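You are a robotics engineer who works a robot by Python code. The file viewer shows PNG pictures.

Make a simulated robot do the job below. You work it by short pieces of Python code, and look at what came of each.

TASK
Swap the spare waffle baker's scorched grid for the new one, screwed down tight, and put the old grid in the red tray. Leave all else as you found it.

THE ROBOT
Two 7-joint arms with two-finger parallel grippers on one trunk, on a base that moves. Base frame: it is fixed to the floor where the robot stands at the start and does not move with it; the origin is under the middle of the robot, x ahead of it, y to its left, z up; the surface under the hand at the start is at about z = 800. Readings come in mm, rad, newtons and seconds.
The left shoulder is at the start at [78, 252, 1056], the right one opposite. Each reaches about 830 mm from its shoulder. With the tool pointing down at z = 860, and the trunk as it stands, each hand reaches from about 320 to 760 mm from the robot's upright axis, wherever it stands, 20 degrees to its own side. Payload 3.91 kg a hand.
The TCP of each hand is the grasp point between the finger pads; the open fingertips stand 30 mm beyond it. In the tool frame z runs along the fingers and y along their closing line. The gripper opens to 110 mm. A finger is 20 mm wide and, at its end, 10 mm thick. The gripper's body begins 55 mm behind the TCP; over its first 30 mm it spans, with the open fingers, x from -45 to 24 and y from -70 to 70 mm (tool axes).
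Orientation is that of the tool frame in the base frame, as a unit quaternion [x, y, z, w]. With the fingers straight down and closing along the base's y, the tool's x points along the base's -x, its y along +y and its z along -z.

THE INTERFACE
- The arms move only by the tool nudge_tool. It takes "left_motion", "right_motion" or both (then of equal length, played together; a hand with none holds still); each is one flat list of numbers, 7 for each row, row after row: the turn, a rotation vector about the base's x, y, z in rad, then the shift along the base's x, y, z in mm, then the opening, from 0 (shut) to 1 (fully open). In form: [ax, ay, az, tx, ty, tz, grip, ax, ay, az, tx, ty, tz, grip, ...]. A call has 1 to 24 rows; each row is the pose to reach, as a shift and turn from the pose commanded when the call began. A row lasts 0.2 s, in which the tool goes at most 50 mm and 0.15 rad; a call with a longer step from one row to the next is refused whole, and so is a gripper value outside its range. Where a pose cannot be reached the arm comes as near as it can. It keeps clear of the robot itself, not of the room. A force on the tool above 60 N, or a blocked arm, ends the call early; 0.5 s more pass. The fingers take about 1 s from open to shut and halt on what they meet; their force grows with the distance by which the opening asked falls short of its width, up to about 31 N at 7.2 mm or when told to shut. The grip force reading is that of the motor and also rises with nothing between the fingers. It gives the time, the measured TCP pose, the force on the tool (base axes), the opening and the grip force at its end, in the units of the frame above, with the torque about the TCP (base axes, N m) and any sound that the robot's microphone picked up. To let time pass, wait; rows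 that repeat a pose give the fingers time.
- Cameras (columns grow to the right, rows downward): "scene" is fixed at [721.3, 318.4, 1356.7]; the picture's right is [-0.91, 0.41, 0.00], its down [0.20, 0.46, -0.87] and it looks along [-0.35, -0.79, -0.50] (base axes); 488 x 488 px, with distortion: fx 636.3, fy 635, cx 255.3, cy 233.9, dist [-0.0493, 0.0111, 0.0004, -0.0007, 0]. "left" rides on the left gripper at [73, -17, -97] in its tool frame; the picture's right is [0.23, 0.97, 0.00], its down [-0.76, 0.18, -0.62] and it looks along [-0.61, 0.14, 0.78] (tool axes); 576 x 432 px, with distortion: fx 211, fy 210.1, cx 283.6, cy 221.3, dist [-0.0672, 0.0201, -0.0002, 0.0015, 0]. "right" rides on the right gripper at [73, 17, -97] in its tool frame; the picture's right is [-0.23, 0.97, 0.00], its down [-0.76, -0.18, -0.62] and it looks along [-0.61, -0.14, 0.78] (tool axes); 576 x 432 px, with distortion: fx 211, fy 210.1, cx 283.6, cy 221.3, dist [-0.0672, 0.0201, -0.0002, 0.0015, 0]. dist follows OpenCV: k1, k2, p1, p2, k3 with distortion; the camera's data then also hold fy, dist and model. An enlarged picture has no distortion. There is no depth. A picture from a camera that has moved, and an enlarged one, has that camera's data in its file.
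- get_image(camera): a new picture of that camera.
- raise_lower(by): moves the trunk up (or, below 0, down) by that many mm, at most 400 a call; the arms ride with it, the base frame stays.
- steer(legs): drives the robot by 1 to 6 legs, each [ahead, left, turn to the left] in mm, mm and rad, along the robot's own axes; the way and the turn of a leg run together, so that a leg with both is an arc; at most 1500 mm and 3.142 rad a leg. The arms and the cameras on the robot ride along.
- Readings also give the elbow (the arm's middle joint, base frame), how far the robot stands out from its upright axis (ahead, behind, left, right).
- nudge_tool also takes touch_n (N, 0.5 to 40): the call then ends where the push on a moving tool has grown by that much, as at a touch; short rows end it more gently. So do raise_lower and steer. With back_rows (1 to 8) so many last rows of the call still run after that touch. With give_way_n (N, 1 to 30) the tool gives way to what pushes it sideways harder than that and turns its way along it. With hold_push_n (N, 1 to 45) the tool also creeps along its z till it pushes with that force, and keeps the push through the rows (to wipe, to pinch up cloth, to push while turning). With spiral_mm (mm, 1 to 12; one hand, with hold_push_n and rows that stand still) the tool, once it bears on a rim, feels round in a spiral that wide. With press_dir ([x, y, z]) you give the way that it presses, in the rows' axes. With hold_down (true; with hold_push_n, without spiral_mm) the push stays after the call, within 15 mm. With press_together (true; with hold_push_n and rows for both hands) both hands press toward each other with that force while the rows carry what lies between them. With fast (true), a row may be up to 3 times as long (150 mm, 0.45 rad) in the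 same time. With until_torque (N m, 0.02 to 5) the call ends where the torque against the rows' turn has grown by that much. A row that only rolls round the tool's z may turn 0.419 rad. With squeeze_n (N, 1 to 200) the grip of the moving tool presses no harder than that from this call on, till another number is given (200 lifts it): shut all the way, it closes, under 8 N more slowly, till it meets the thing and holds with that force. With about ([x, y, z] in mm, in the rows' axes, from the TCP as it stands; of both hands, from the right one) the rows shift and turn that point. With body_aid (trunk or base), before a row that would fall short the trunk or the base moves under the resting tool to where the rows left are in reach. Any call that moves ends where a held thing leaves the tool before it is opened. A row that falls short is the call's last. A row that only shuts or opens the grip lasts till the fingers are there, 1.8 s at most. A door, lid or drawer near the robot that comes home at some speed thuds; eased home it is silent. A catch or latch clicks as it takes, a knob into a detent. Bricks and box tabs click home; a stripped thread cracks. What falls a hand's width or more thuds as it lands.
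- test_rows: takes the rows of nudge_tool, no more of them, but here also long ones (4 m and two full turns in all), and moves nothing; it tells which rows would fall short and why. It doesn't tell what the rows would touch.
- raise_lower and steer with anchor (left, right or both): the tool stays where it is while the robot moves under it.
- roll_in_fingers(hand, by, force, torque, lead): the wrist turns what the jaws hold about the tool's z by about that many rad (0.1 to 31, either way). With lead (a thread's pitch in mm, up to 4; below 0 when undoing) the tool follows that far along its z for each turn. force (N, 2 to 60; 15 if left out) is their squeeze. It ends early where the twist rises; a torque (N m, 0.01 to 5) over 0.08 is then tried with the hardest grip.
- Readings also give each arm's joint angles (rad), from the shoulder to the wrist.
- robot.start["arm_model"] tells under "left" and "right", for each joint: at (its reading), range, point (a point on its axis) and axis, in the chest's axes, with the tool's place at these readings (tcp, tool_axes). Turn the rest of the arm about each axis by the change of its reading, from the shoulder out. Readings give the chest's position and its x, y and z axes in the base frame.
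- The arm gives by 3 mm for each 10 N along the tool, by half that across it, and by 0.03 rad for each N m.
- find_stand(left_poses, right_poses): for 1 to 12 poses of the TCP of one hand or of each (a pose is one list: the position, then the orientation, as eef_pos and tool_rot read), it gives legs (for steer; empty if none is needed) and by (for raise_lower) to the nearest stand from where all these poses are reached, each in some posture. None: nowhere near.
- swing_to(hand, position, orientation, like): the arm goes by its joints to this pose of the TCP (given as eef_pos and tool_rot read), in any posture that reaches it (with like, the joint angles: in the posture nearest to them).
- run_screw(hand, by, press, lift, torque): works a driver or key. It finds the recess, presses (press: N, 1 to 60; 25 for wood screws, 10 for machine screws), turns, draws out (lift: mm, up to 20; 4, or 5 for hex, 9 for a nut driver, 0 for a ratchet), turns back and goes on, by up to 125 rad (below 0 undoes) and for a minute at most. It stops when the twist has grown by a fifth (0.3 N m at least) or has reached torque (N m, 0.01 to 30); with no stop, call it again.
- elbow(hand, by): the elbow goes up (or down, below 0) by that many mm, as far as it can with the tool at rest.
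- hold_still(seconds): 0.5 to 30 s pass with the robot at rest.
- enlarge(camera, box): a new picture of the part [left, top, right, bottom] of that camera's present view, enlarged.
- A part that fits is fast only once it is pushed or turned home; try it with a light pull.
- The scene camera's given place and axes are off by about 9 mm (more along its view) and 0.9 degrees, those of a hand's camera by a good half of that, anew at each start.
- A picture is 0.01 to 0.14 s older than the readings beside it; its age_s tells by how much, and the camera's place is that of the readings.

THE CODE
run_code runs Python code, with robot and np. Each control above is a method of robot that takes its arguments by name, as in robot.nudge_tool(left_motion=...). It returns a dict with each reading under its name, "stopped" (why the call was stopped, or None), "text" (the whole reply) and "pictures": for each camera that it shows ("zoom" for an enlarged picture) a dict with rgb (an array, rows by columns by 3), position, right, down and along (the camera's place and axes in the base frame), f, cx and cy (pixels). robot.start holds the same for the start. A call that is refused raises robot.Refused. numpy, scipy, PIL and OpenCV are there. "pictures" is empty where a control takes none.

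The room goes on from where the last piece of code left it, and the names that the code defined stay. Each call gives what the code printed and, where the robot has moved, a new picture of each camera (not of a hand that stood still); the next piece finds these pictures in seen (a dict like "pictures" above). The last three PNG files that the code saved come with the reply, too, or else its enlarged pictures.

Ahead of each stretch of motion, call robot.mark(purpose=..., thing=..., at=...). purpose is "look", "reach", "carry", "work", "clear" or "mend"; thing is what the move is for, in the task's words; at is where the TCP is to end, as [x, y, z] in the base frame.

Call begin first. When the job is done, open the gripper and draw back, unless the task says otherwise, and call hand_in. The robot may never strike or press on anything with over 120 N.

Request:
begin()

```text
The code runs in /workdir/runs/start0.
t: 0.0
left_eef_pos: [429.9, -42.4, 1120.0]
left_tool_rot: [-0.001, 1.0, 0.0, 0.0]
left_force: [0.3, 0.3, -0.2]
left_ft_torque: [0.02, 0.05, -0.05]
left_grip_width: 109.9
left_grip_force: 0.0
left_joint angles: [2.459, 0.017, -1.162, 1.419, 1.854, -2.011, 1.532]
left_elbow: [390.8, 227.1, 1169.5]
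right_eef_pos: [331.6, -357.3, 1073.5]
right_tool_rot: [0.0, 1.0, 0.0, -0.001]
right_force: [-0.8, -0.1, -0.2]
right_ft_torque: [0.01, 0.0, 0.03]
right_grip_width: 109.7
right_grip_force: 0.0
right_joint angles: [0.51, 1.92, 0.625, 2.203, -0.948, 1.773, -2.321]
right_elbow: [108.2, -561.0, 1184.5]
trunk travel left (down, up): [-318.0, 196.0]
robot x, y, heading: [3.0, 5.3, 0.003]
stands out: [483.0, 313.0, 317.0, 636.0]
chest position: [60.5, -0.4, 1067.4]
chest axes: [[0.842, 0.0, -0.5395], [0.0, 1.0, 0.0], [0.5395, 0.0, 0.842]]
at 0 s; pictures: scene, right, left
```

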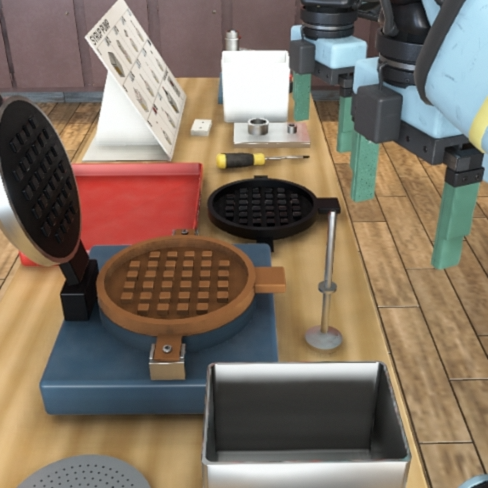

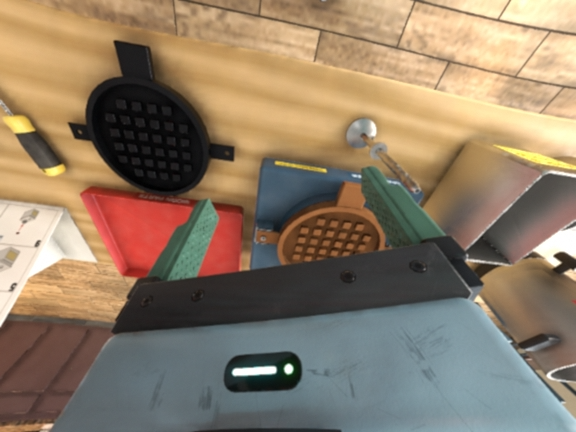

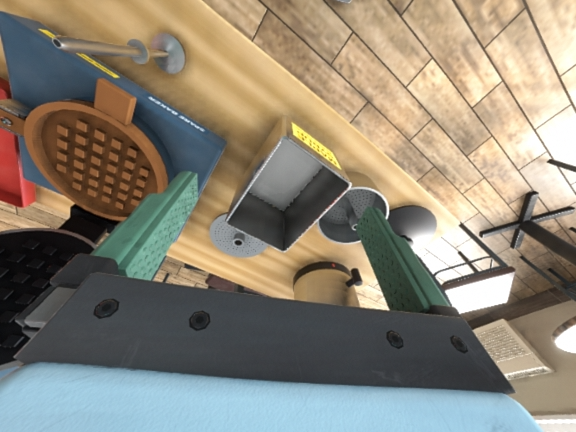

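```python
from PIL import Image
import cv2, json
S=robot.start
print(S.keys())
for c,p in S['pictures'].items():
    print(c,{k:(v if k!='rgb' else v.shape) for k,v in p.items()})
print(json.dumps(S['arm_model'],default=str)[:3500])
def zoom(cam,box,name=None):
    r=robot.enlarge(camera=cam,box=box)
    p=r['pictures']['zoom']
    if name: Image.fromarray(p['rgb']).save(name)
    return p
z1=zoom('scene',[80,210,300,430],'a.png')
z2=zoom('scene',[180,90,350,260],'b.png')
z3=zoom('scene',[60,0,230,170],'c.png')
print({k:(v if k!='rgb' else v.shape) for k,v in z1.items()})
```

```text
dict_keys(['stopped', 'text', 't', 'left_eef_pos', 'left_tool_rot', 'left_force', 'left_ft_torque', 'left_grip_width', 'left_grip_force', 'left_joint angles', 'left_elbow', 'right_eef_pos', 'right_tool_rot', 'right_force', 'right_ft_torque', 'right_grip_width', 'right_grip_force', 'right_joint angles', 'right_elbow', 'trunk travel left (down, up)', 'robot x, y, heading', 'stands out', 'chest position', 'chest axes', 'pictures', 'arm_model'])
scene {'position': array([ 721.3,  318.4, 1356.7]), 'right': array([-0.913,  0.408,  0.   ]), 'down': array([ 0.2044,  0.4574, -0.8655]), 'along': array([-0.3531, -0.7902, -0.501 ]), 'f': 636.3, 'cx': 255.3, 'cy': 233.9, 'fy': 635.0, 'dist': array([-0.0493,  0.0111,  0.0004, -0.0007,  0.    ]), 'model': 'radial', 'age_s': 0.014, 'rgb': (488, 488, 3)}
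right {'position': array([ 258.7, -339.4, 1170.4]), 'right': array([ 2.262e-01,  9.741e-01, -5.000e-04]), 'down': array([ 0.7615, -0.1765,  0.6236]), 'along': array([ 0.6073, -0.1415, -0.7817]), 'f': 211.0, 'cx': 283.6, 'cy': 221.3, 'fy': 210.1, 'dist': array([-0.0672,  0.0201, -0.0002,  0.0015,  0.    ]), 'model': 'radial', 'age_s': 0.041, 'rgb': (432, 576, 3)}
left {'position': array([ 354.9,  -58.3, 1218.1]), 'right': array([-2.290e-01,  9.735e-01, -3.000e-04]), 'down': array([0.7605, 0.1791, 0.624 ]), 'along': array([ 0.6075,  0.1427, -0.7814]), 'f': 211.0, 'cx': 283.6, 'cy': 221.3, 'fy': 210.1, 'dist': array([-0.0672,  0.0201, -0.0002,  0.0015,  0.    ]), 'model': 'radial', 'age_s': 0.013, 'rgb': (432, 576, 3)}
{"left": {"at": [2.45917, 0.01693, -1.16204, 1.41895, 1.85267, -2.0101, 1.5331], "range": [[-1.15192, 2.96706], [-0.40143, 2.56563], [-2.56563, 2.56563], [0.03491, 2.51327], [-2.86234, 2.86234], [-2.00713, 2.00713], [-3.00197, 3.00197]], "point": [[20.0, 182.0, 0.0], [20.0, 252.0, 0.0], [83.0, 253.7, 77.5], [220.9, 230.1, 266.1], [221.3, 145.9, 325.0], [179.5, -43.0, 403.8], [209.2, -43.0, 357.5]], "axis": [[0.0, -1.0, 0.0], [-0.7761, 0.0, 0.6306], [-0.6305, -0.0169, -0.776], [0.7164, -0.3974, -0.5734], [0.1998, 0.9043, -0.3771], [-0.8414, -0.0389, -0.539], [-0.5394, 0.0001, 0.842]], "slides": [false, false, false, false, false, false, false], "tcp": [282.0, -43.1, 243.8], "tool_axes": [[-0.842, -0.0012, -0.5394], [-0.001, 1.0, -0.0008], [0.5394, -0.0001, -0.842]]}, "right": {"at": [0.50981, 1.92039, 0.62535, 2.20191, -0.94824, 1.77395, -2.32111], "range": [[-1.15192, 2.96706], [-0.40143, 2.56563], [-2.56563, 2.56563], [0.03491, 2.51327], [-2.86234, 2.86234], [-2.00713, 2.00713], [-3.00197, 3.00197]], "point": [[20.0, -182.0, 0.0], [20.0, -252.0, 0.0], [3.3,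 -345.8, 29.9], [-22.5, -558.6, 125.8], [25.8, -507.5, 200.7], [120.5, -357.8, 311.5], [150.2, -357.8, 265.2]], "axis": [[0.0, -1.0, 0.0], [-0.8728, 0.0, -0.4881], [-0.1672, -0.9395, 0.299], [-0.8827, 0.2778, 0.3792], [0.4533, 0.7162, 0.5306], [-0.6155, 0.6821, -0.3948], [0.5399, 0.0001, -0.8417]], "slides": [false, false, false, false, false, false, false], "tcp": [223.1, -357.8, 151.6], "tool_axes": [[-0.8417, 0.0002, -0.5399], [0.0002, 1.0, 0.0002], [0.5399, 0.0001, -0.8417]]}}
{'position': array([ 721.3,  318.4, 1356.7]), 'right': array([-0.913,  0.408,  0.   ]), 'down': array([ 0.2044,  0.4574, -0.8655]), 'along': array([-0.3531, -0.7902, -0.501 ]), 'f': 1398.7, 'cx': 388.5, 'cy': 52.8, 'age_s': 0.014, 'rgb': (488, 488, 3)}
at 0 s; pictures: a.png, b.png, c.png
```

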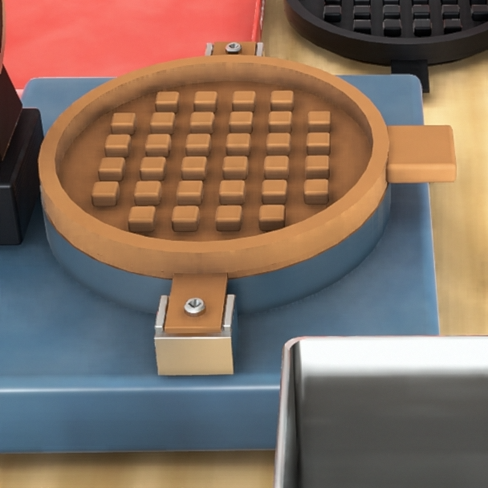

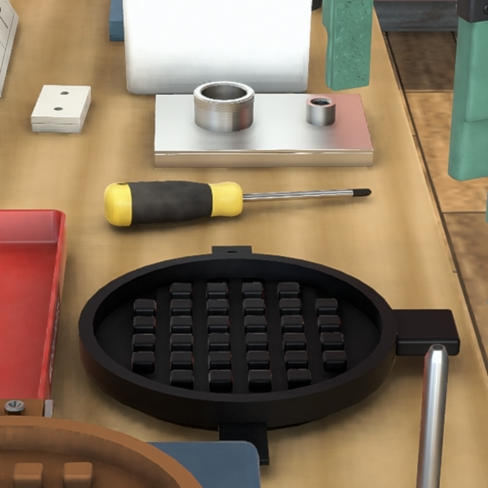

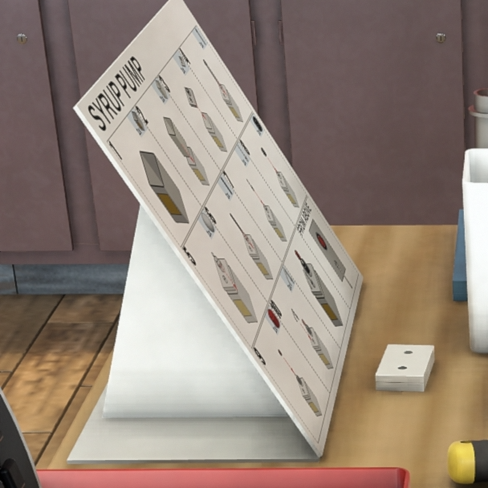

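```python
z4=zoom('right',[240,130,440,280],'a.png')
z5=zoom('right',[0,30,280,240],'b.png')
z6=zoom('left',[0,0,280,210],'c.png')
```

```text
at 0 s; pictures: a.png, b.png, c.png
```

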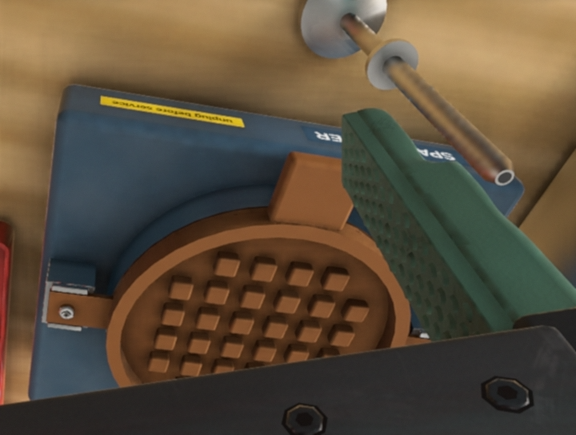

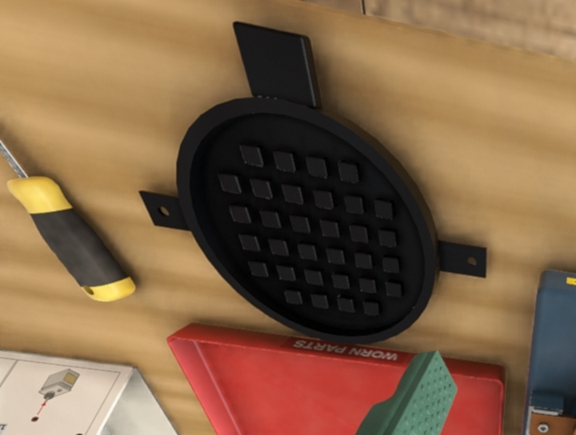

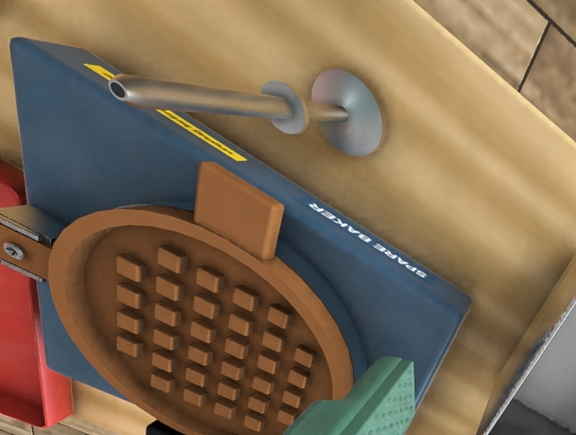

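```python
z7=zoom('scene',[130,315,210,395],'a.png')
z8=zoom('scene',[145,195,225,275],'b.png')
z9=zoom('scene',[180,95,320,235],'c.png')
```

```text
at 0 s; pictures: a.png, b.png, c.png
```

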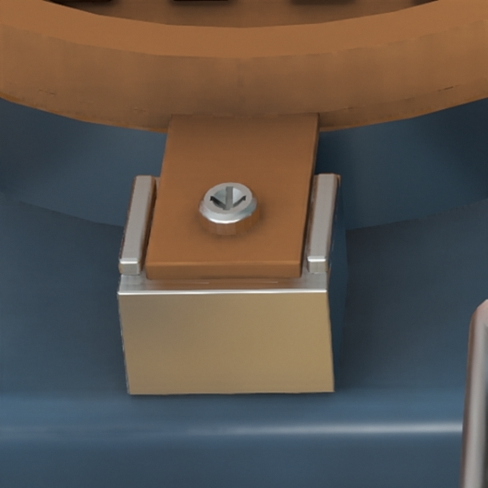

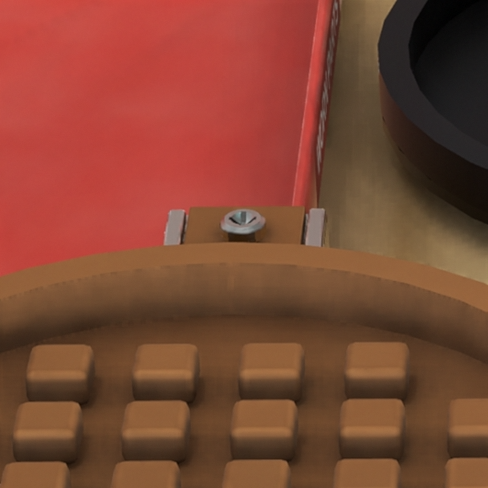

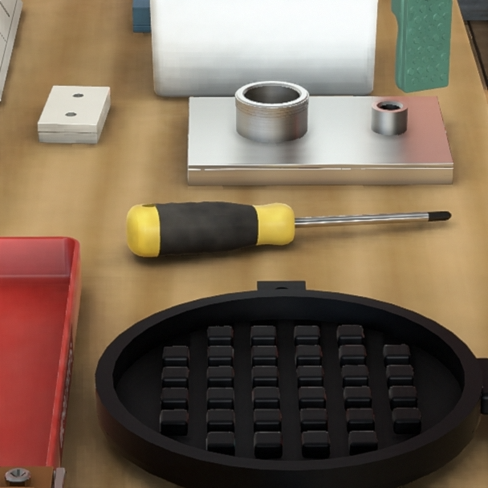

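```python
from scipy.spatial.transform import Rotation as Rot
from scipy.optimize import least_squares
np.set_printoptions(precision=3,suppress=True,linewidth=160)
def Kd(p):
    K=np.array([[p['f'],0,p['cx']],[0,p.get('fy',p['f']),p['cy']],[0,0,1.]])
    d=np.array(p.get('dist',np.zeros(5)),float)
    return K,d
def Rc(p):
    M=np.array([p['right'],p['down'],p['along']],float).T
    U,s,Vt=np.linalg.svd(M); return U@Vt
def ray(p,uv):
    K,d=Kd(p)
    n=cv2.undistortPointsIter(np.array([[uv]],float),K,d,None,None,(3,100,1e-9))[0,0]
    v=Rc(p)@np.array([n[0],n[1],1.]); return np.array(p['position'],float),v/np.linalg.norm(v)
def proj(p,X):
    K,d=Kd(p); X=np.atleast_2d(np.array(X,float))
    Y=(X-p['position'])@Rc(p)
    return cv2.projectPoints(Y,np.zeros(3),np.zeros(3),K,d)[0][:,0]
def onz(p,uv,z):
    o,v=ray(p,uv); return o+v*(z-o[2])/v[2]
def tri(*obs):
    A=np.zeros((3,3));b=np.zeros(3);rs=[]
    for p,uv in obs:
        o,v=ray(p,uv);M=np.eye(3)-np.outer(v,v);A+=M;b+=M@o;rs.append((o,M))
    X=np.linalg.solve(A,b)
    return X,[round(float(np.linalg.norm(M@(X-o))),1) for o,M in rs]
P0=S['pictures']
print('far screw',tri((z8,(243,219)),(z4,(66,312)),(z6,(12,250))))
print('far screw r/l',tri((z4,(66,312)),(z6,(12,250))))
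print('plunger top',tri((z2,(438,347)),(z4,(504,177)),(z6,(118,89))))
print('tab corner -y',tri((z1,(452,126)),(z4,(290,153)),(z6,(201,163))))
print('tab corner +y',tri((z1,(455,165)),(z6,(278,205))))
print('new tab corner -y',tri((z2,(452,310)),(z5,(234,22))))
print('new tab corner +y',tri((z2,(459,340)),(z5,(304,36))))
print('new ear -y hole',tri((z9,(282,289)),(z5,(164,211))))
print('driver butt',tri((z9,(127,230)),(z5,(116,296))))
print('driver neck',tri((z9,(295,222)),(z5,(24,178))))
for n,p,uv,z in [('near screw',z7,(228,197),885),('blk hole1',z9,(78,95),812),('blk hole2',z9,(71,114),812),('tip',z9,(451,215),805),('butt',z9,(127,230),815),('base corner',P0['scene'],(45,414),800),('plunger foot',P0['scene'],(323,338),803),
  ('tray',P0['scene'],(202,163),830),('lid top',P0['scene'],(10,95),1050)]:
    print(n,onz(p,uv,z))
```

```text
far screw (array([ 498.573, -428.724,  909.515]), [4.7, 7.4, 9.4])
far screw r/l (array([ 508.797, -436.945,  895.711]), [6.0, 6.0])
plunger top (array([ 378.989, -238.966, 1007.87 ]), [6.2, 4.1, 5.8])
tab corner -y (array([ 415.435, -286.868,  910.873]), [6.1, 5.8, 9.3])
tab corner +y (array([ 433.822, -234.327,  925.62 ]), [1.5, 1.5])
new tab corner -y (array([ 191.399, -523.957,  859.807]), [3.2, 3.2])
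new tab corner +y (array([ 205.532, -490.723,  857.985]), [2.7, 2.7])
new ear -y hole (array([ 269.689, -661.202,  851.58 ]), [2.6, 2.6])
driver butt (array([ 317.956, -763.526,  850.924]), [5.6, 5.6])
driver neck (array([ 229.113, -733.653,  855.254]), [2.0, 2.0])
near screw [ 584.738 -231.574  885.   ]
blk hole1 [  232.017 -1096.623   812.   ]
blk hole2 [  249.401 -1062.922   812.   ]
tip [  84.836 -813.152  805.   ]
butt [ 288.45  -853.048  815.   ]
base corner [ 728.388 -273.148  800.   ]
plunger foot [ 362.385 -259.776  803.   ]
tray [ 331.203 -822.282  830.   ]
lid top [ 678.565 -720.703 1050.   ]
at 0 s; pictures: none, as the robot has not moved
```

```python
z10=zoom('scene',[0,80,200,280],'a.png')
z11=zoom('left',[200,90,576,372],'b.png')
z12=zoom('scene',[170,10,330,170],'c.png')
```

```text
at 0 s; pictures: a.png, b.png, c.png
```

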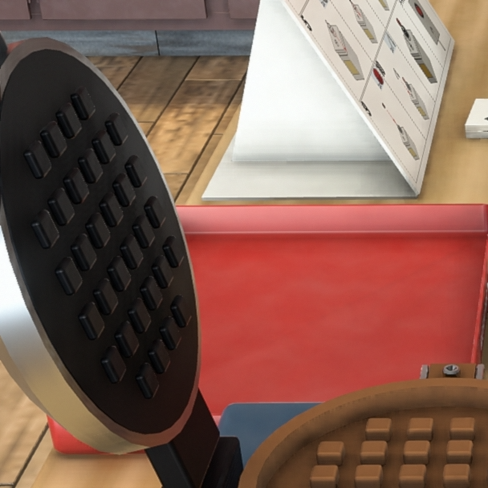

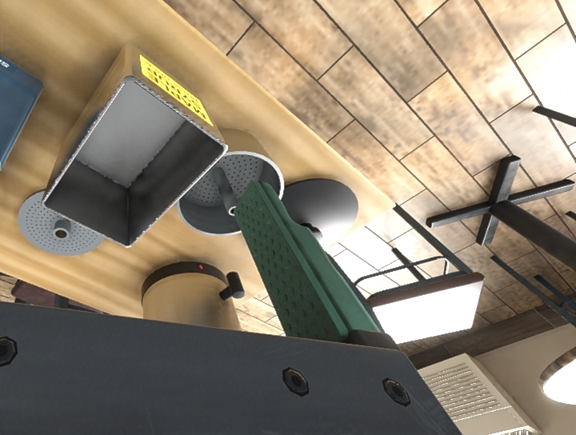

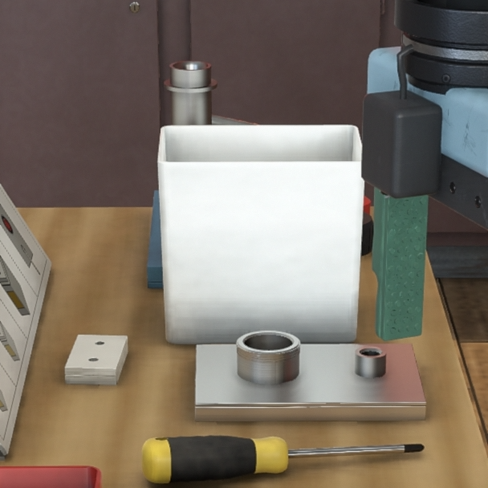

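```python
z13=zoom('scene',[165,95,246,176],'a.png')
z14=zoom('scene',[212,110,316,214],'b.png')
z15=zoom('scene',[270,170,370,270],'c.png')
```

```text
at 0 s; pictures: a.png, b.png, c.png
```

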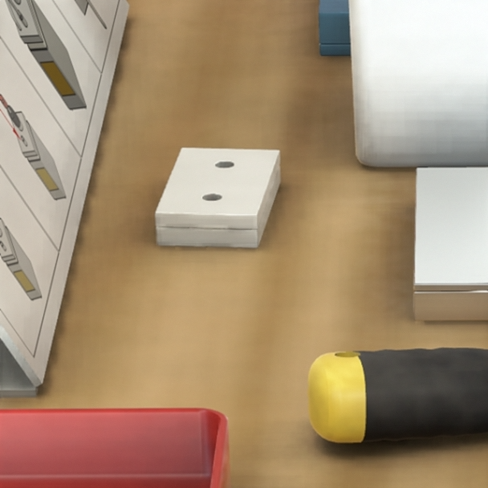

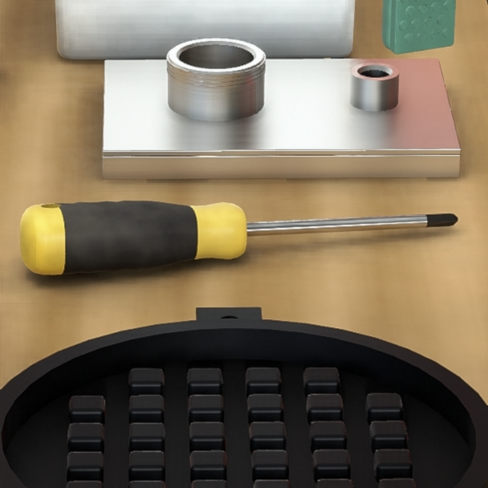

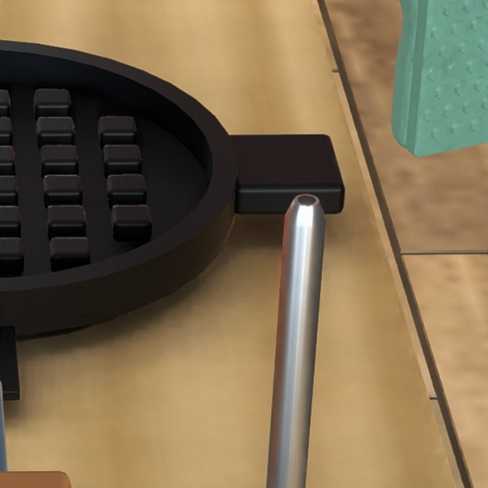

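```python
def pose(r,h): return np.array(r[h+'_eef_pos'],float),Rot.from_quat(r[h+'_tool_rot']).as_matrix()
def tipcorners(r,h):
    t,R=pose(r,h); w=r[h+'_grip_width']/2
    return [np.array([t+R@np.array([x,s*y,30]) for x,y in [(-10,w),(10,w),(10,w+10),(-10,w+10)]]) for s in (-1,1)]
def draw(p,polys=(),pts=(),scale=1,col=(255,0,0)):
    im=cv2.resize(np.ascontiguousarray(p['rgb']),None,fx=scale,fy=scale,interpolation=cv2.INTER_CUBIC)
    for P in polys:
        q=(proj(p,P)+.5)*scale-.5
        cv2.polylines(im,[np.round(q*16).astype(np.int32)],True,col,1,cv2.LINE_AA,4)
    for X in pts:
        q=(proj(p,X)[0]+.5)*scale-.5
        cv2.drawMarker(im,(int(round(q[0])),int(round(q[1]))),(0,255,255),cv2.MARKER_CROSS,9,1)
    return im
def save(name,*ims): Image.fromarray(np.hstack(ims)).save(name)
tc=tipcorners(S,'left')+tipcorners(S,'right')
f1=zoom('scene',[280,85,362,167]);f2=zoom('scene',[325,140,407,222]);f3=zoom('scene',[405,205,487,287])
save('a.png',*[draw(f,tc) for f in (f1,f2,f3)])
fr1=zoom('right',[150,175,270,265]);fr2=zoom('right',[320,145,440,235])
save('b.png',*[draw(f,tc[2:]) for f in (fr1,fr2)])
fl1=zoom('left',[120,145,240,235]);fl2=zoom('left',[320,180,440,270])
save('c.png',*[draw(f,tc[:2]) for f in (fl1,fl2)])
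```

```text
at 0 s; pictures: a.png, b.png, c.png
```

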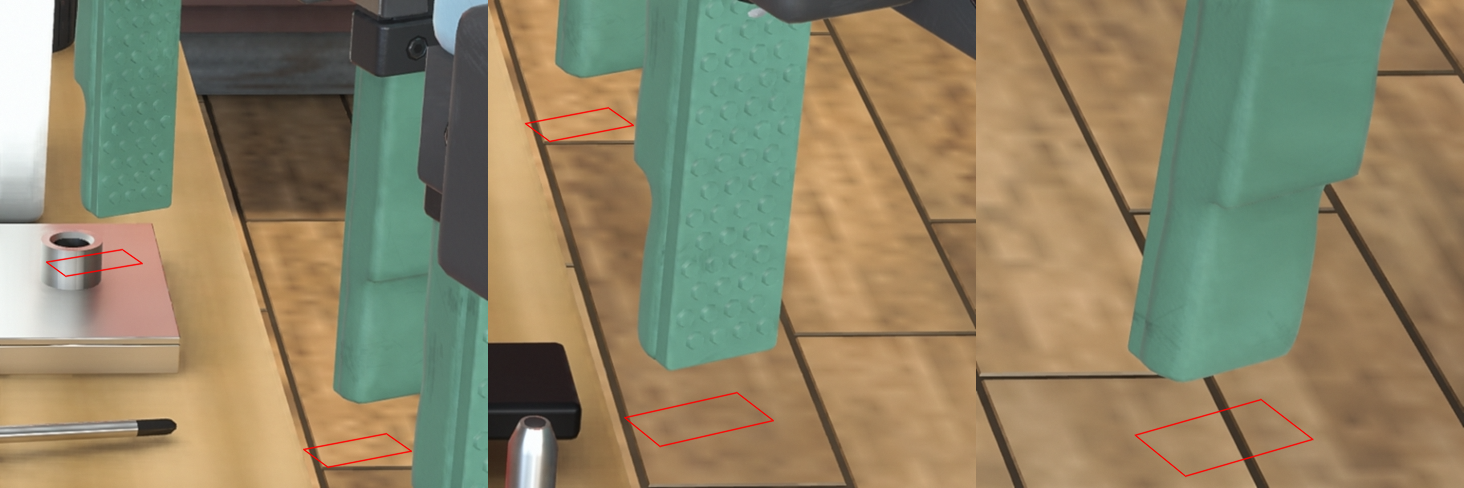

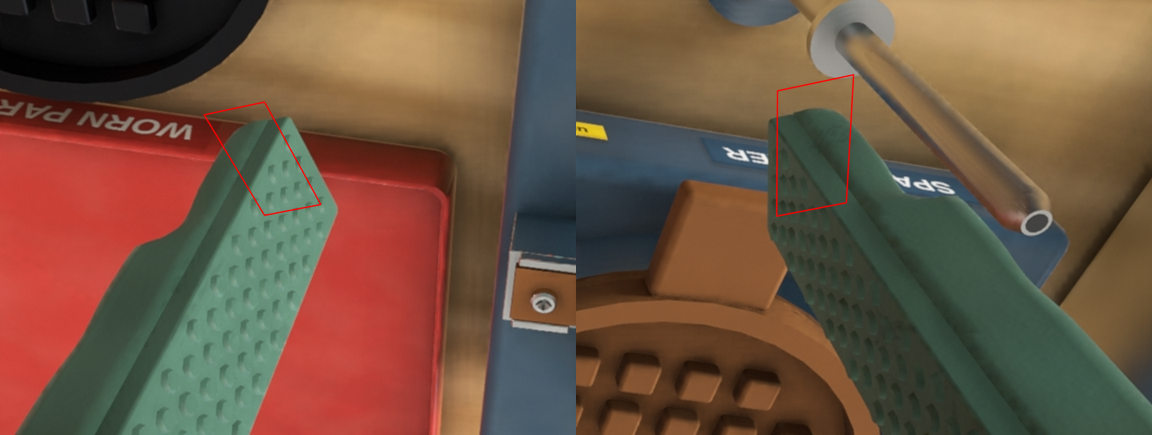

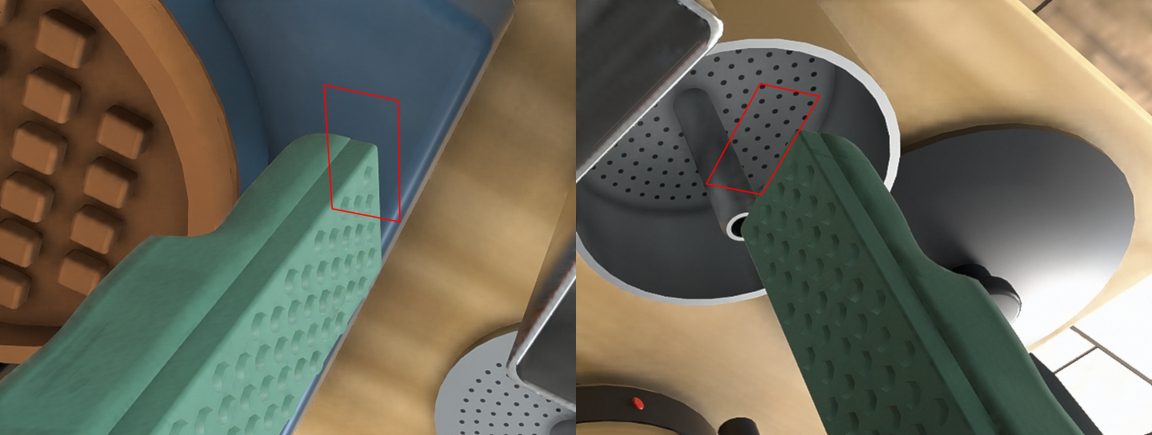

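```python
# ---- bundle adjustment with per-camera mount corrections
CAL={c:np.zeros(6) for c in ('scene','left','right')}
def corr(p,cam,cal=None,dp=None):
    c=(CAL if cal is None else cal)[cam]
    R0=Rc(p); R=R0@Rot.from_rotvec(c[:3]).as_matrix(); t=np.array(p['position'])+R0@c[3:]
    if dp is not None:
        R=Rot.from_rotvec(dp[:3]).as_matrix()@R; t=t+dp[3:]
    q=dict(p); q.update(position=t,right=R[:,0],down=R[:,1],along=R[:,2]); return q
def nrm(p,uv):
    K,d=Kd(p); return cv2.undistortPointsIter(np.array([[uv]],float),K,d,None,None,(3,100,1e-9))[0,0]
OBS=[]  # (name, cam, shot, R0, t0, bearing, sigma)
def add(name,cam,shot,p,uv,sig=1.5):
    n=nrm(p,uv); b=np.array([n[0],n[1],1.]); 
    OBS.append((name,cam,shot,Rc(p),np.array(p['position'],float),b/np.linalg.norm(b),sig/p['f']))
KNOWN={}
def fing(r,h,x,y,z=30):
    t,R=pose(r,h); return t+R@np.array([x,y,z])
for h in ('left','right'):
    for sx in (-1,1):
        for sy in (-1,1):
            KNOWN[f'{h}0{sx}{sy}']=(fing(S,h,9.8*sx,55*sy,29.8),h+'0')
add('right0-1-1','scene',0,f1,(98,218),2.5);add('right01-1','scene',0,f1,(172,208),2.5);add('right0-11','scene',0,f1,(333,391),3)
add('left0-1-1','scene',0,f2,(180,371),2.5);add('left01-1','scene',0,f2,(289,346),2.5);add('left0-11','scene',0,f3,(153,348),3)
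add('right01-1','right',0,fr1,(289,116),2.5);add('right0-1-1','right',0,fr1,(338,209),2.5);add('right011','right',0,fr2,(193,120),2.5);add('right0-11','right',0,fr2,(193,228),4)
add('left01-1','left',0,fl1,(377,145),2.5);add('left0-1-1','left',0,fl1,(381,262),4);add('left011','left',0,fl2,(225,130),2.5);add('left0-11','left',0,fl2,(167,222),3)
add('sB','scene',0,z8,(243,217));add('sB','right',0,fr1,(543,302));add('sB','left',0,z6,(12,250))
add('plunger','scene',0,z15,(306,200));add('plunger','right',0,fr2,(1036-576,222));add('plunger','left',0,z6,(118,89))
add('tab-','scene',0,z1,(452,126),2);add('tab-','right',0,fr2,(682-576,181),4);add('tab-','left',0,z6,(201,163),2)
add('tab+','scene',0,z1,(455,165),2);add('tab+','left',0,z6,(279,205),2)
add('ntab-','scene',0,z15,(331,135),3);add('ntab-','right',0,z5,(234,22),2)
add('ntab+','scene',0,z15,(344,183),3);add('ntab+','right',0,z5,(305,36),2)
add('nhole-','scene',0,z14,(229,319));add('nhole-','right',0,z5,(164,211))
add('base--','scene',0,z1,(421,76),3);add('base--','right',0,z4,(64,90),3);add('base--','left',0,z6,(11,40),3)
def BA(verbose=True):
    names=sorted({o[0] for o in OBS if o[0] not in KNOWN and len({(q[1],q[2] if q[1]!='scene' else 0) for q in OBS if q[0]==o[0]})>1})
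    obs=[o for o in OBS if o[0] in names or o[0] in KNOWN]
    shots=sorted({(o[1],o[2]) for o in obs if o[1]!='scene'},key=str); grp=sorted({KNOWN[o[0]][1] for o in obs if o[0] in KNOWN})
    cams=['scene','left','right']
    X0=[]
    for n in names:
        A=np.zeros((3,3));b=np.zeros(3)
        for o in obs:
            if o[0]==n:
                v=o[3]@o[5];M=np.eye(3)-np.outer(v,v);A+=M;b+=M@o[4]
        X0.append(np.linalg.solve(A,b))
    ci=np.array([cams.index(o[1]) for o in obs]); si=np.array([shots.index((o[1],o[2])) if o[1]!='scene' else len(shots) for o in obs])
    R0=np.array([o[3] for o in obs]);t0=np.array([o[4] for o in obs]);B=np.array([o[5] for o in obs]);sg=np.array([o[6] for o in obs])
    kn=np.array([o[0] in KNOWN for o in obs]); KX=np.array([KNOWN[o[0]][0] if o[0] in KNOWN else np.zeros(3) for o in obs])
    pi=np.array([len(names)+grp.index(KNOWN[o[0]][1]) if o[0] in KNOWN else names.index(o[0]) for o in obs])
    ns=len(shots)
    def unpack(x): return x[:18].reshape(3,6),x[18:18+6*ns].reshape(-1,6),x[18+6*ns:].reshape(-1,3)
    def res(x,only=False):
        C,D,X=unpack(x); D1=np.vstack([D,np.zeros(6)])
        R=Rot.from_rotvec(D1[si,:3]).as_matrix()@R0@Rot.from_rotvec(C[ci,:3]).as_matrix()
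        t=t0+np.einsum('nij,nj->ni',R0,C[ci,3:])+D1[si,3:]
        Y=np.einsum('nji,nj->ni',R,X[pi]+KX-t);Y/=np.linalg.norm(Y,axis=1)[:,None]
        e=(Y-B)/sg[:,None]
        if only: return np.linalg.norm(e,axis=1)
        pr=[C[0,:3]/0.011,C[0,3:]/np.array([7,7,12]),C[1:,:3].ravel()/0.007,C[1:,3:].ravel()/4,D[:,:3].ravel()/0.0015,D[:,3:].ravel()/0.9,X[len(names):].ravel()/0.9]
        return np.concatenate([e.ravel()]+pr)
    x0=np.concatenate([np.concatenate([CAL[c] for c in cams]),np.zeros(6*ns),np.ravel(X0),np.zeros(3*len(grp))])
    s=least_squares(res,x0,x_scale='jac',loss='soft_l1',f_scale=2.5)
    C,D,X=unpack(s.x)
    for i,c in enumerate(cams): CAL[c]=C[i].copy()
    sd=np.sqrt(np.diag(np.linalg.pinv(s.jac.T@s.jac,rcond=1e-15))); sC,sD,sX=unpack(sd)
    global PT,DP
    PT={n:X[i] for i,n in enumerate(names)}; DP={sh:D[i] for i,sh in enumerate(shots)}
    if verbose:
        for i,c in enumerate(cams): print(c,np.degrees(C[i,:3]),C[i,3:],'+-',np.degrees(sC[i,:3]),sC[i,3:])
        e=res(s.x,True)
        print('big',[(o[0],o[1],o[2],round(float(v),1)) for o,v in zip(obs,e) if v>2],'rms',np.sqrt((e**2).mean()))
        for i,n in enumerate(names):
            if not n.startswith('_'): print(n,X[i],sX[i])
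        for sh in shots: print(sh,np.degrees(DP[sh][:3]),DP[sh][3:])
BA()
```

```text
scene [-0.672 -0.675 -0.243] [  3.438   4.553 -10.513] +- [0.194 0.196 0.297] [2.545 2.548 3.687]
left [ 0.517 -0.596  0.555] [-1.239 -5.82   9.777] +- [0.37  0.274 0.194] [1.442 1.524 1.302]
right [-0.492  0.15  -0.28 ] [-0.715 -2.679 -7.239] +- [0.321 0.337 0.196] [1.578 1.445 1.303]
big [('left0-11', 'left', 0, 2.2), ('base--', 'right', 0, 3.5), ('base--', 'left', 0, 2.3)] rms 1.1162440363818549
base-- [ 379.064 -404.06   855.78 ] [2.339 2.504 3.134]
nhole- [ 267.586 -698.789  816.66 ] [2.662 5.852 3.953]
ntab+ [ 199.544 -508.087  830.438] [2.534 3.61  3.503]
ntab- [ 182.331 -547.989  827.371] [2.937 4.448 3.972]
plunger [ 380.623 -234.882 1000.011] [0.886 1.092 0.904]
sB [ 503.807 -434.867  894.7  ] [1.335 1.745 1.643]
tab+ [ 433.926 -245.13   901.783] [1.704 2.855 2.783]
tab- [ 416.731 -286.79   898.234] [1.483 1.663 1.784]
('left', 0) [-0.009  0.02  -0.032] [ 0.036 -0.056 -0.444]
('right', 0) [-0.007 -0.019  0.014] [-0.291  0.03   0.151]
at 0 s; pictures: none, as the robot has not moved
```

```python
sc=lambda p: corr(p,'scene')
e1=onz(sc(P0['scene']),(310,90),800);e2=onz(sc(P0['scene']),(425,485),800);e3=onz(corr(P0['left'],'left'),(200,0),800);e4=onz(corr(P0['left'],'left'),(459,222),800);e5=onz(corr(P0['right'],'right'),(20,0),800);e6=onz(corr(P0['right'],'right'),(575,121),800)
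print(e1,e2,e3,e4,e5,e6)
for a,b in((e1,e2),(e3,e4),(e5,e6)): print(np.degrees(np.arctan2((b-a)[0],(b-a)[1])))
TH=-np.radians(23.5)
def setframe(th):
    global TH,U,V,Z,RT
    TH=th;RT=Rot.from_euler('z',th).as_matrix();U,V,Z=RT.T
setframe(TH)
T=lambda X: np.array(X)@RT
W=lambda u,v,z: RT@np.array([u,v,z],float)
print([T(e) for e in (e1,e2,e3,e4,e5,e6)])
for n in PT: print(n,T(PT[n]))
s0=P0['scene']
for n,p,uv,z in [('near screw',z7,(228,197),894),('blk hole1',z13,(225,164),816),('blk hole2',z13,(212,197),816),('blk foot',z13,(157,246),800),('blk foot',z13,(258,247),800),('tip',z14,(458,219),812),('neck',z14,(247,229),813),('butt',z14,(20,240),815),
  ('base corner',s0,(45,414),803),('plunger foot',s0,(323,338),803),('tray',s0,(202,163),830),('tray',z10,(55,452),800),('steel plate',z14,(103,179),800),('steel plate',z14,(460,178),800),('white jar',z12,(166,343),800),('white jar',z12,(357,343),800),
  ('card foot',z3,(320,460),800),('card foot',z3,(362,283),800),('card foot',z3,(68,463),800),('grid left',z1,(39,160),905),('grid right',z1,(390,150),905),('ngrid left',z2,(79,325),830),('ngrid right',z2,(398,322),830),('far edge',s0,(0,290),800)]:
    print(n,T(onz(sc(p),uv,z)))
r0=corr(P0['right'],'right');l0=corr(P0['left'],'left')
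for n,p,uv,z in [('tray',r0,(81,193),825),('tray',r0,(243,213),825),('tray',r0,(123,275),825),('nhole+',corr(z5,'right'),(472,261),815),('butt',corr(z5,'right'),(112,297),815),('neck',corr(z5,'right'),(24,178),815)]:
    print(n,T(onz(p,uv,z)))
for n,a,b in [('tub',(210,364),(227,221)),('tub',(384,363),(285,135)),('tub',(408,460),(351,183)),('tub',(203,462),(285,251))]:
    X,e=tri((sc(s0),a),(l0,b));print(n,T(X),e)
print(T(sc(s0)['position']))
```

```text
[  -99.85 -1192.29   800.  ] [392.777   7.067 800.   ] [ 311.73  -189.313  800.   ] [573.987 443.787 800.   ] [ 125.212 -650.885  800.   ] [442.246 123.484 800.   ]
22.330030511041183
22.501432279451457
22.26461586382753
[array([  383.856, -1133.216,   800.   ]), array([357.382, 163.1  , 800.   ]), array([361.364, -49.309, 800.   ]), array([349.421, 635.856, 800.   ]), array([ 374.367, -546.972,  800.   ]), array([356.327, 289.587, 800.   ])]
base-- [ 508.743 -219.395  855.78 ]
nhole- [ 524.034 -534.132  816.66 ]
ntab+ [ 385.593 -386.378  830.438]
ntab- [ 385.718 -429.835  827.371]
plunger [ 442.713  -63.627 1000.011]
sB [ 635.424 -197.906  894.7  ]
tab+ [495.681 -51.771 901.783]
tab- [496.524 -96.832 898.234]
near screw [630.239  55.075 894.   ]
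blk hole1 [ 661.445 -841.301  816.   ]
blk hole2 [ 663.862 -805.636  816.   ]
blk foot [ 685.165 -795.064  800.   ]
blk foot [ 645.849 -793.9    800.   ]
tip [ 419.896 -647.459  812.   ]
neck [ 515.437 -634.444  813.   ]
butt [ 616.265 -618.327  815.   ]
base corner [778.202  67.876 803.   ]
plunger foot [443.232 -68.935 803.   ]
tray [ 641.703 -575.58   830.   ]
tray [ 906.802 -249.746  800.   ]
steel plate [ 582.982 -722.032  800.   ]
steel plate [ 413.063 -722.693  800.   ]
white jar [ 611.773 -883.101  800.   ]
white jar [ 457.171 -882.502  800.   ]
card foot [ 715.365 -656.705  800.   ]
card foot [  723.018 -1066.945   800.   ]
card foot [ 904.992 -651.756  800.   ]
grid left [730.064 -53.345 905.   ]
grid right [532.832 -62.971 905.   ]
ngrid left [ 619.459 -404.127  830.   ]
ngrid right [ 421.516 -407.677  830.   ]
far edge [ 918.643 -182.563  800.   ]
tray [ 649.347 -574.067  825.   ]
tray [ 638.93  -244.548  825.   ]
tray [ 924.564 -569.469  825.   ]
nhole+ [ 519.604 -282.665  815.   ]
butt [ 619.009 -618.763  815.   ]
neck [ 518.13  -633.559  815.   ]
tub [575.014 135.136 941.056] [1.8, 1.8]
tub [409.916 132.229 940.976] [0.1, 0.1]
tub [408.955 246.503 940.013] [0.5, 0.5]
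tub [573.691 250.738 942.604] [1.2, 1.2]
[ 531.19   591.024 1358.027]
at 0 s; pictures: none, as the robot has not moved
```

```python
setframe(-np.radians(22.4))
DOWN=np.diag([-1.,1,-1])
def Rdown(yaw_deg=0): return RT@Rot.from_euler('z',yaw_deg,degrees=True).as_matrix()@DOWN
def P7(X,R): return [float(a) for a in X]+[float(a) for a in Rot.from_matrix(R).as_quat()]
def fs(l=None,r=None):
    k={}
    if l:k['left_poses']=l
    if r:k['right_poses']=r
    o=robot.find_stand(**k); print(o['text']); return o
o=fs(l=[P7(W(631,43,1075),Rdown(0)),P7(W(631,-210,1075),Rdown(0))],
   r=[P7(W(631,43,925),Rdown(30)),P7(W(631,-210,925),Rdown(0)),P7(W(645,-854,847),Rdown(0)),P7(W(520,-640,835),Rdown(0)),P7(W(670,-420,845),Rdown(0))])
print({k:v for k,v in o.items() if k!='text'})
for u in (700,800,900,1000):
    print(u);fs(r=[P7(W(u,-300,850),Rdown(0))],l=[P7(W(u,300,850),Rdown(0))])
fs(l=[P7(W(631,43,1075),Rdown(0)),P7(W(631,-210,1075),Rdown(0))])
```

```text
legs: [[150.0, -300.0, 0.0]]
by: 100.0
{'stopped': None, 'legs': [[150.0, -300.0, 0.0]], 'by': 100.0, 'pictures': {}}
700
legs: [[225.0, 0.0, 0.0]]
by: 0.0
800
legs: [[225.0, -75.0, 0.0], [0.0, 0.0, -0.262]]
by: 0.0
900
legs: [[300.0, -75.0, 0.0], [0.0, 0.0, -0.262]]
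by: 100.0
1000
legs: [[975.0, -375.0, 0.0]]
by: -300.0
legs: [[75.0, -375.0, 0.0]]
by: 0.0
at 0 s; pictures: scene
```

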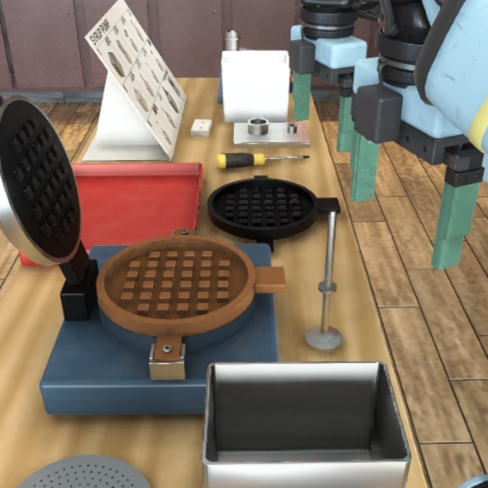

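```python
a=zoom('scene',[400,400,487,487]);b=zoom('left',[290,0,400,82]);c=zoom('right',[270,0,380,82])
save('a.png',a['rgb']);save('b.png',b['rgb'],c['rgb'])
d=zoom('left',[430,180,560,290],'c.png')
for z in (0,100,200,300,400): print(z,onz(sc(s0),(470,482),z),onz(l0,(344,1),z),onz(r0,(325,1),z))
```

```text
0 [-190.41  -416.586    0.   ] [101.128 133.637   0.   ] [ 110.566 -140.956    0.   ]
100 [-123.164 -361.596  100.   ] [122.305 117.662 100.   ] [ 122.618 -157.786  100.   ]
200 [ -55.918 -306.606  200.   ] [143.482 101.687 200.   ] [ 134.67  -174.615  200.   ]
300 [  11.327 -251.616  300.   ] [164.659  85.712 300.   ] [ 146.722 -191.445  300.   ]
400 [  78.573 -196.626  400.   ] [185.836  69.737 400.   ] [ 158.773 -208.274  400.   ]
at 0 s; pictures: a.png, b.png, c.png
```

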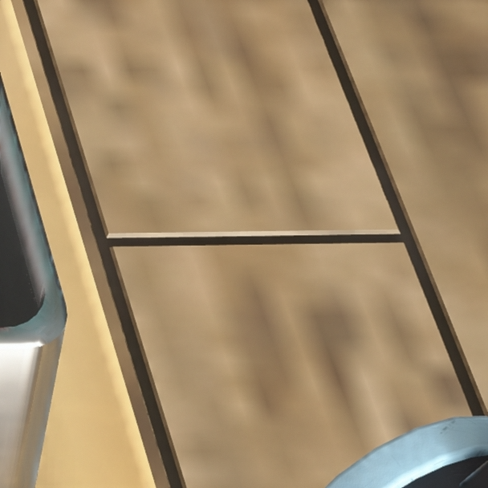

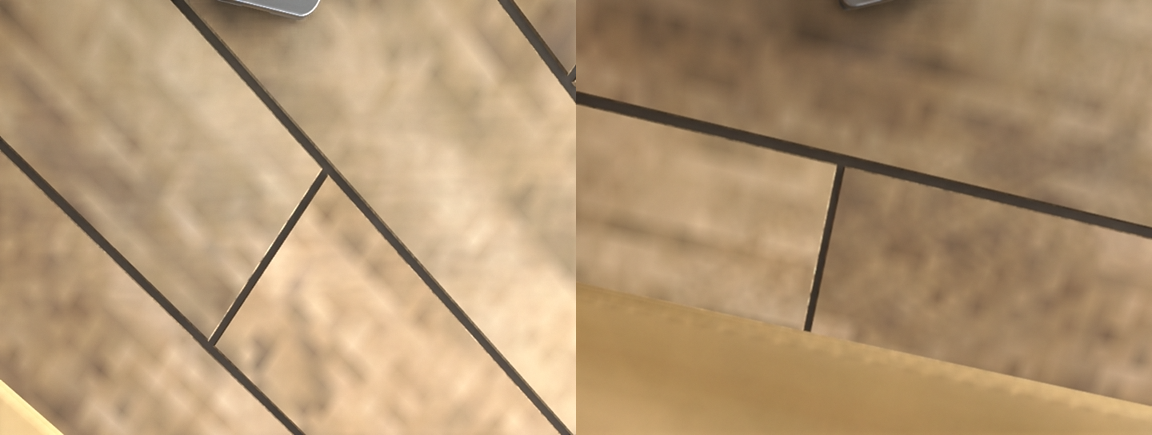

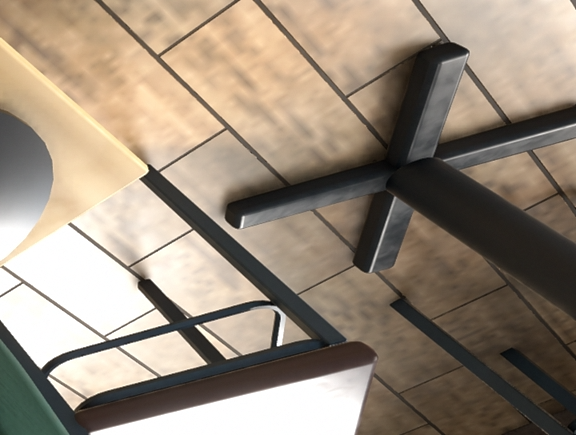

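```python
def show(r,hands=('left','right')):
    print('t',r['t'],'stopped',r['stopped'])
    for h in hands:
        if h+'_eef_pos' in r:
            t,R=pose(r,h)
            print(h,'uvz',T(t).round(1),'x',T(R[:,0]),'z',T(R[:,2]),'F',T(r[h+'_force']).round(1),'M',T(r[h+'_ft_torque']).round(2),'w',r[h+'_grip_width'],'gf',r[h+'_grip_force'],'\n   q',r[h+'_joint angles'],'elb',T(r[h+'_elbow']).round(0))
robot.mark(purpose='reach',thing='screwdriver',at=[331.6,-357.3,1203.5])
r=robot.raise_lower(by=130);print(r['text'])
```

```text
t: 2.3
left_eef_pos: [432.0, -43.3, 1248.0]
left_tool_rot: [0.0, 1.0, 0.0, -0.003]
left_force: [-0.4, -0.4, -0.9]
left_ft_torque: [0.02, 0.02, 0.01]
left_grip_width: 109.9
left_grip_force: 0.0
left_joint angles: [2.243, 0.002, -1.183, 1.312, 1.796, -2.012, 1.424]
left_elbow: [362.3, 227.1, 1300.5]
right_eef_pos: [332.5, -357.2, 1202.4]
right_tool_rot: [0.0, 1.0, 0.0, -0.001]
right_force: [0.2, 0.3, 0.3]
right_ft_torque: [0.02, -0.01, -0.02]
right_grip_width: 109.7
right_grip_force: 0.0
right_joint angles: [0.26, 2.023, 0.555, 2.128, -0.958, 1.667, -2.403]
right_elbow: [88.6, -543.9, 1347.0]
trunk travel left (down, up): [-448.0, 66.0]
robot x, y, heading: [3.1, 5.3, 0.003]
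stands out: [479.0, 280.0, 316.0, 624.0]
chest position: [31.3, 0.7, 1197.4]
chest axes: [[0.934, 0.0001, -0.3572], [-0.0001, 1.0, 0.0002], [0.3572, -0.0001, 0.934]]
at 2 s; pictures: scene, right, left
```

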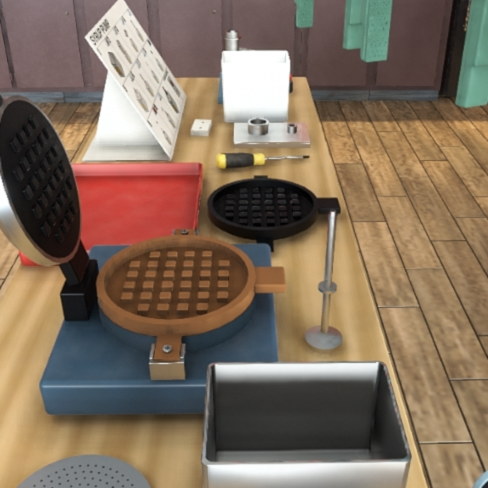

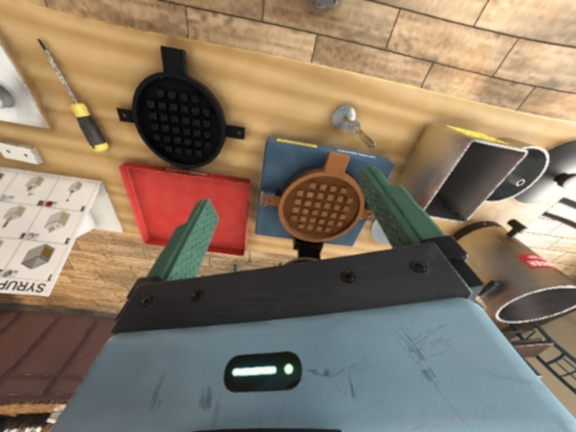

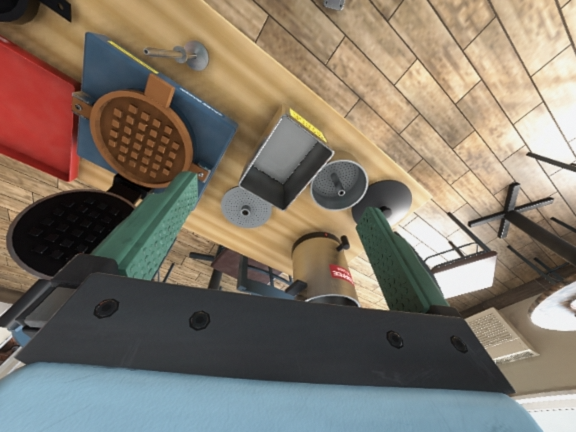

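```python
R1=r;P1=dict(seen)
def pinproj(p,X):
    Y=(np.array(X)-p['position'])@Rc(p); return np.array([p['f']*Y[0]/Y[2]+p['cx'],p.get('fy',p['f'])*Y[1]/Y[2]+p['cy']])
def zat(cam,X,pic=None,mag=6):
    p=corr(pic if pic is not None else CUR[cam],cam)
    H,Wd=p['rgb'].shape[:2]; q=proj(p,X)[0]; w=Wd/mag;h=H/mag
    l=int(np.clip(q[0]-w/2,0,Wd-1-w));t=int(np.clip(q[1]-h/2,0,H-1-h))
    return zoom(cam,[l,t,int(l+w),int(t+h)])
def crop(p,c,half,scale):
    x0,y0=int(round(c[0]))-half,int(round(c[1]))-half
    im=np.asarray(Image.fromarray(p['rgb']).crop((x0,y0,x0+2*half,y0+2*half)))
    q=dict(p);q['rgb']=cv2.resize(im,None,fx=scale,fy=scale,interpolation=cv2.INTER_CUBIC)
    q['f']=p['f']*scale;q['cx']=(p['cx']-x0+.5)*scale-.5;q['cy']=(p['cy']-y0+.5)*scale-.5
    if 'fy' in p:q['fy']=p['fy']*scale
    return q
def tiles(items,name='a.png',half=50,scale=3,cols=5,gamma=0.7):
    out=[];ims=[]
    for i,(n,cam,X) in enumerate(items):
        z=zat(cam,X); c=proj(corr(z,cam),X)[0]; q=crop(z,c,half,scale); out.append((n,cam,q))
        im=(255*(q['rgb']/255.)**gamma).astype(np.uint8).copy()
        s=im.shape[0]
        for k in range(0,s,50):
            cv2.line(im,(k,0),(k,6),(255,255,0),1);cv2.line(im,(0,k),(6,k),(255,255,0),1)
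        cv2.circle(im,(s//2,s//2),1,(0,255,0),-1)
        cv2.putText(im,f'{i} {n} {cam}',(8,s-8),0,.5,(255,255,0),1);ims.append(im)
    cols=min(cols,len(ims))
    while len(ims)%cols: ims.append(np.zeros_like(ims[0]))
    Image.fromarray(np.vstack([np.hstack(ims[i:i+cols]) for i in range(0,len(ims),cols)])).save(name)
    return dict(t=out,cols=cols,s=2*half*scale)
def pick(TL,x,y):
    i=int(y//TL['s'])*TL['cols']+int(x//TL['s']); n,cam,q=TL['t'][i]; return n,cam,q,(x%TL['s'],y%TL['s'])
def addt(TL,shot,pts,sig=3):
    for pt in pts:
        n,cam,q,uv=pick(TL,*pt[:2])
        sh=0 if cam=='scene' else shot
        OBS[:]=[o for o in OBS if (o[0],o[1],o[2])!=(n,cam,sh)]
        add(n,cam,sh,q,uv,pt[2] if len(pt)>2 else sig)
CUR=dict(seen)
G={'sA':W(631,43,894),'sB':PT['sB'],'plunger':PT['plunger'],'h1':W(645,-854,816),'h2':W(648,-818,816),'tip':W(407,-655,812),'nhole-':PT['nhole-'],'nhole+':W(514,-293,815)}
TL=tiles([(n,'right',G[n]) for n in G]+[(n,'left',G[n]) for n in ('sA','sB','plunger','nhole+')]+[(n,'scene',G[n]) for n in ('sA','sB','plunger','h1','h2','tip','nhole-')])
zz=zoom('left',[0,120,200,290],'b.png')
zz=zoom('right',[220,170,400,290],'c.png')
```

```text
at 2 s; pictures: a.png, b.png, c.png
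```

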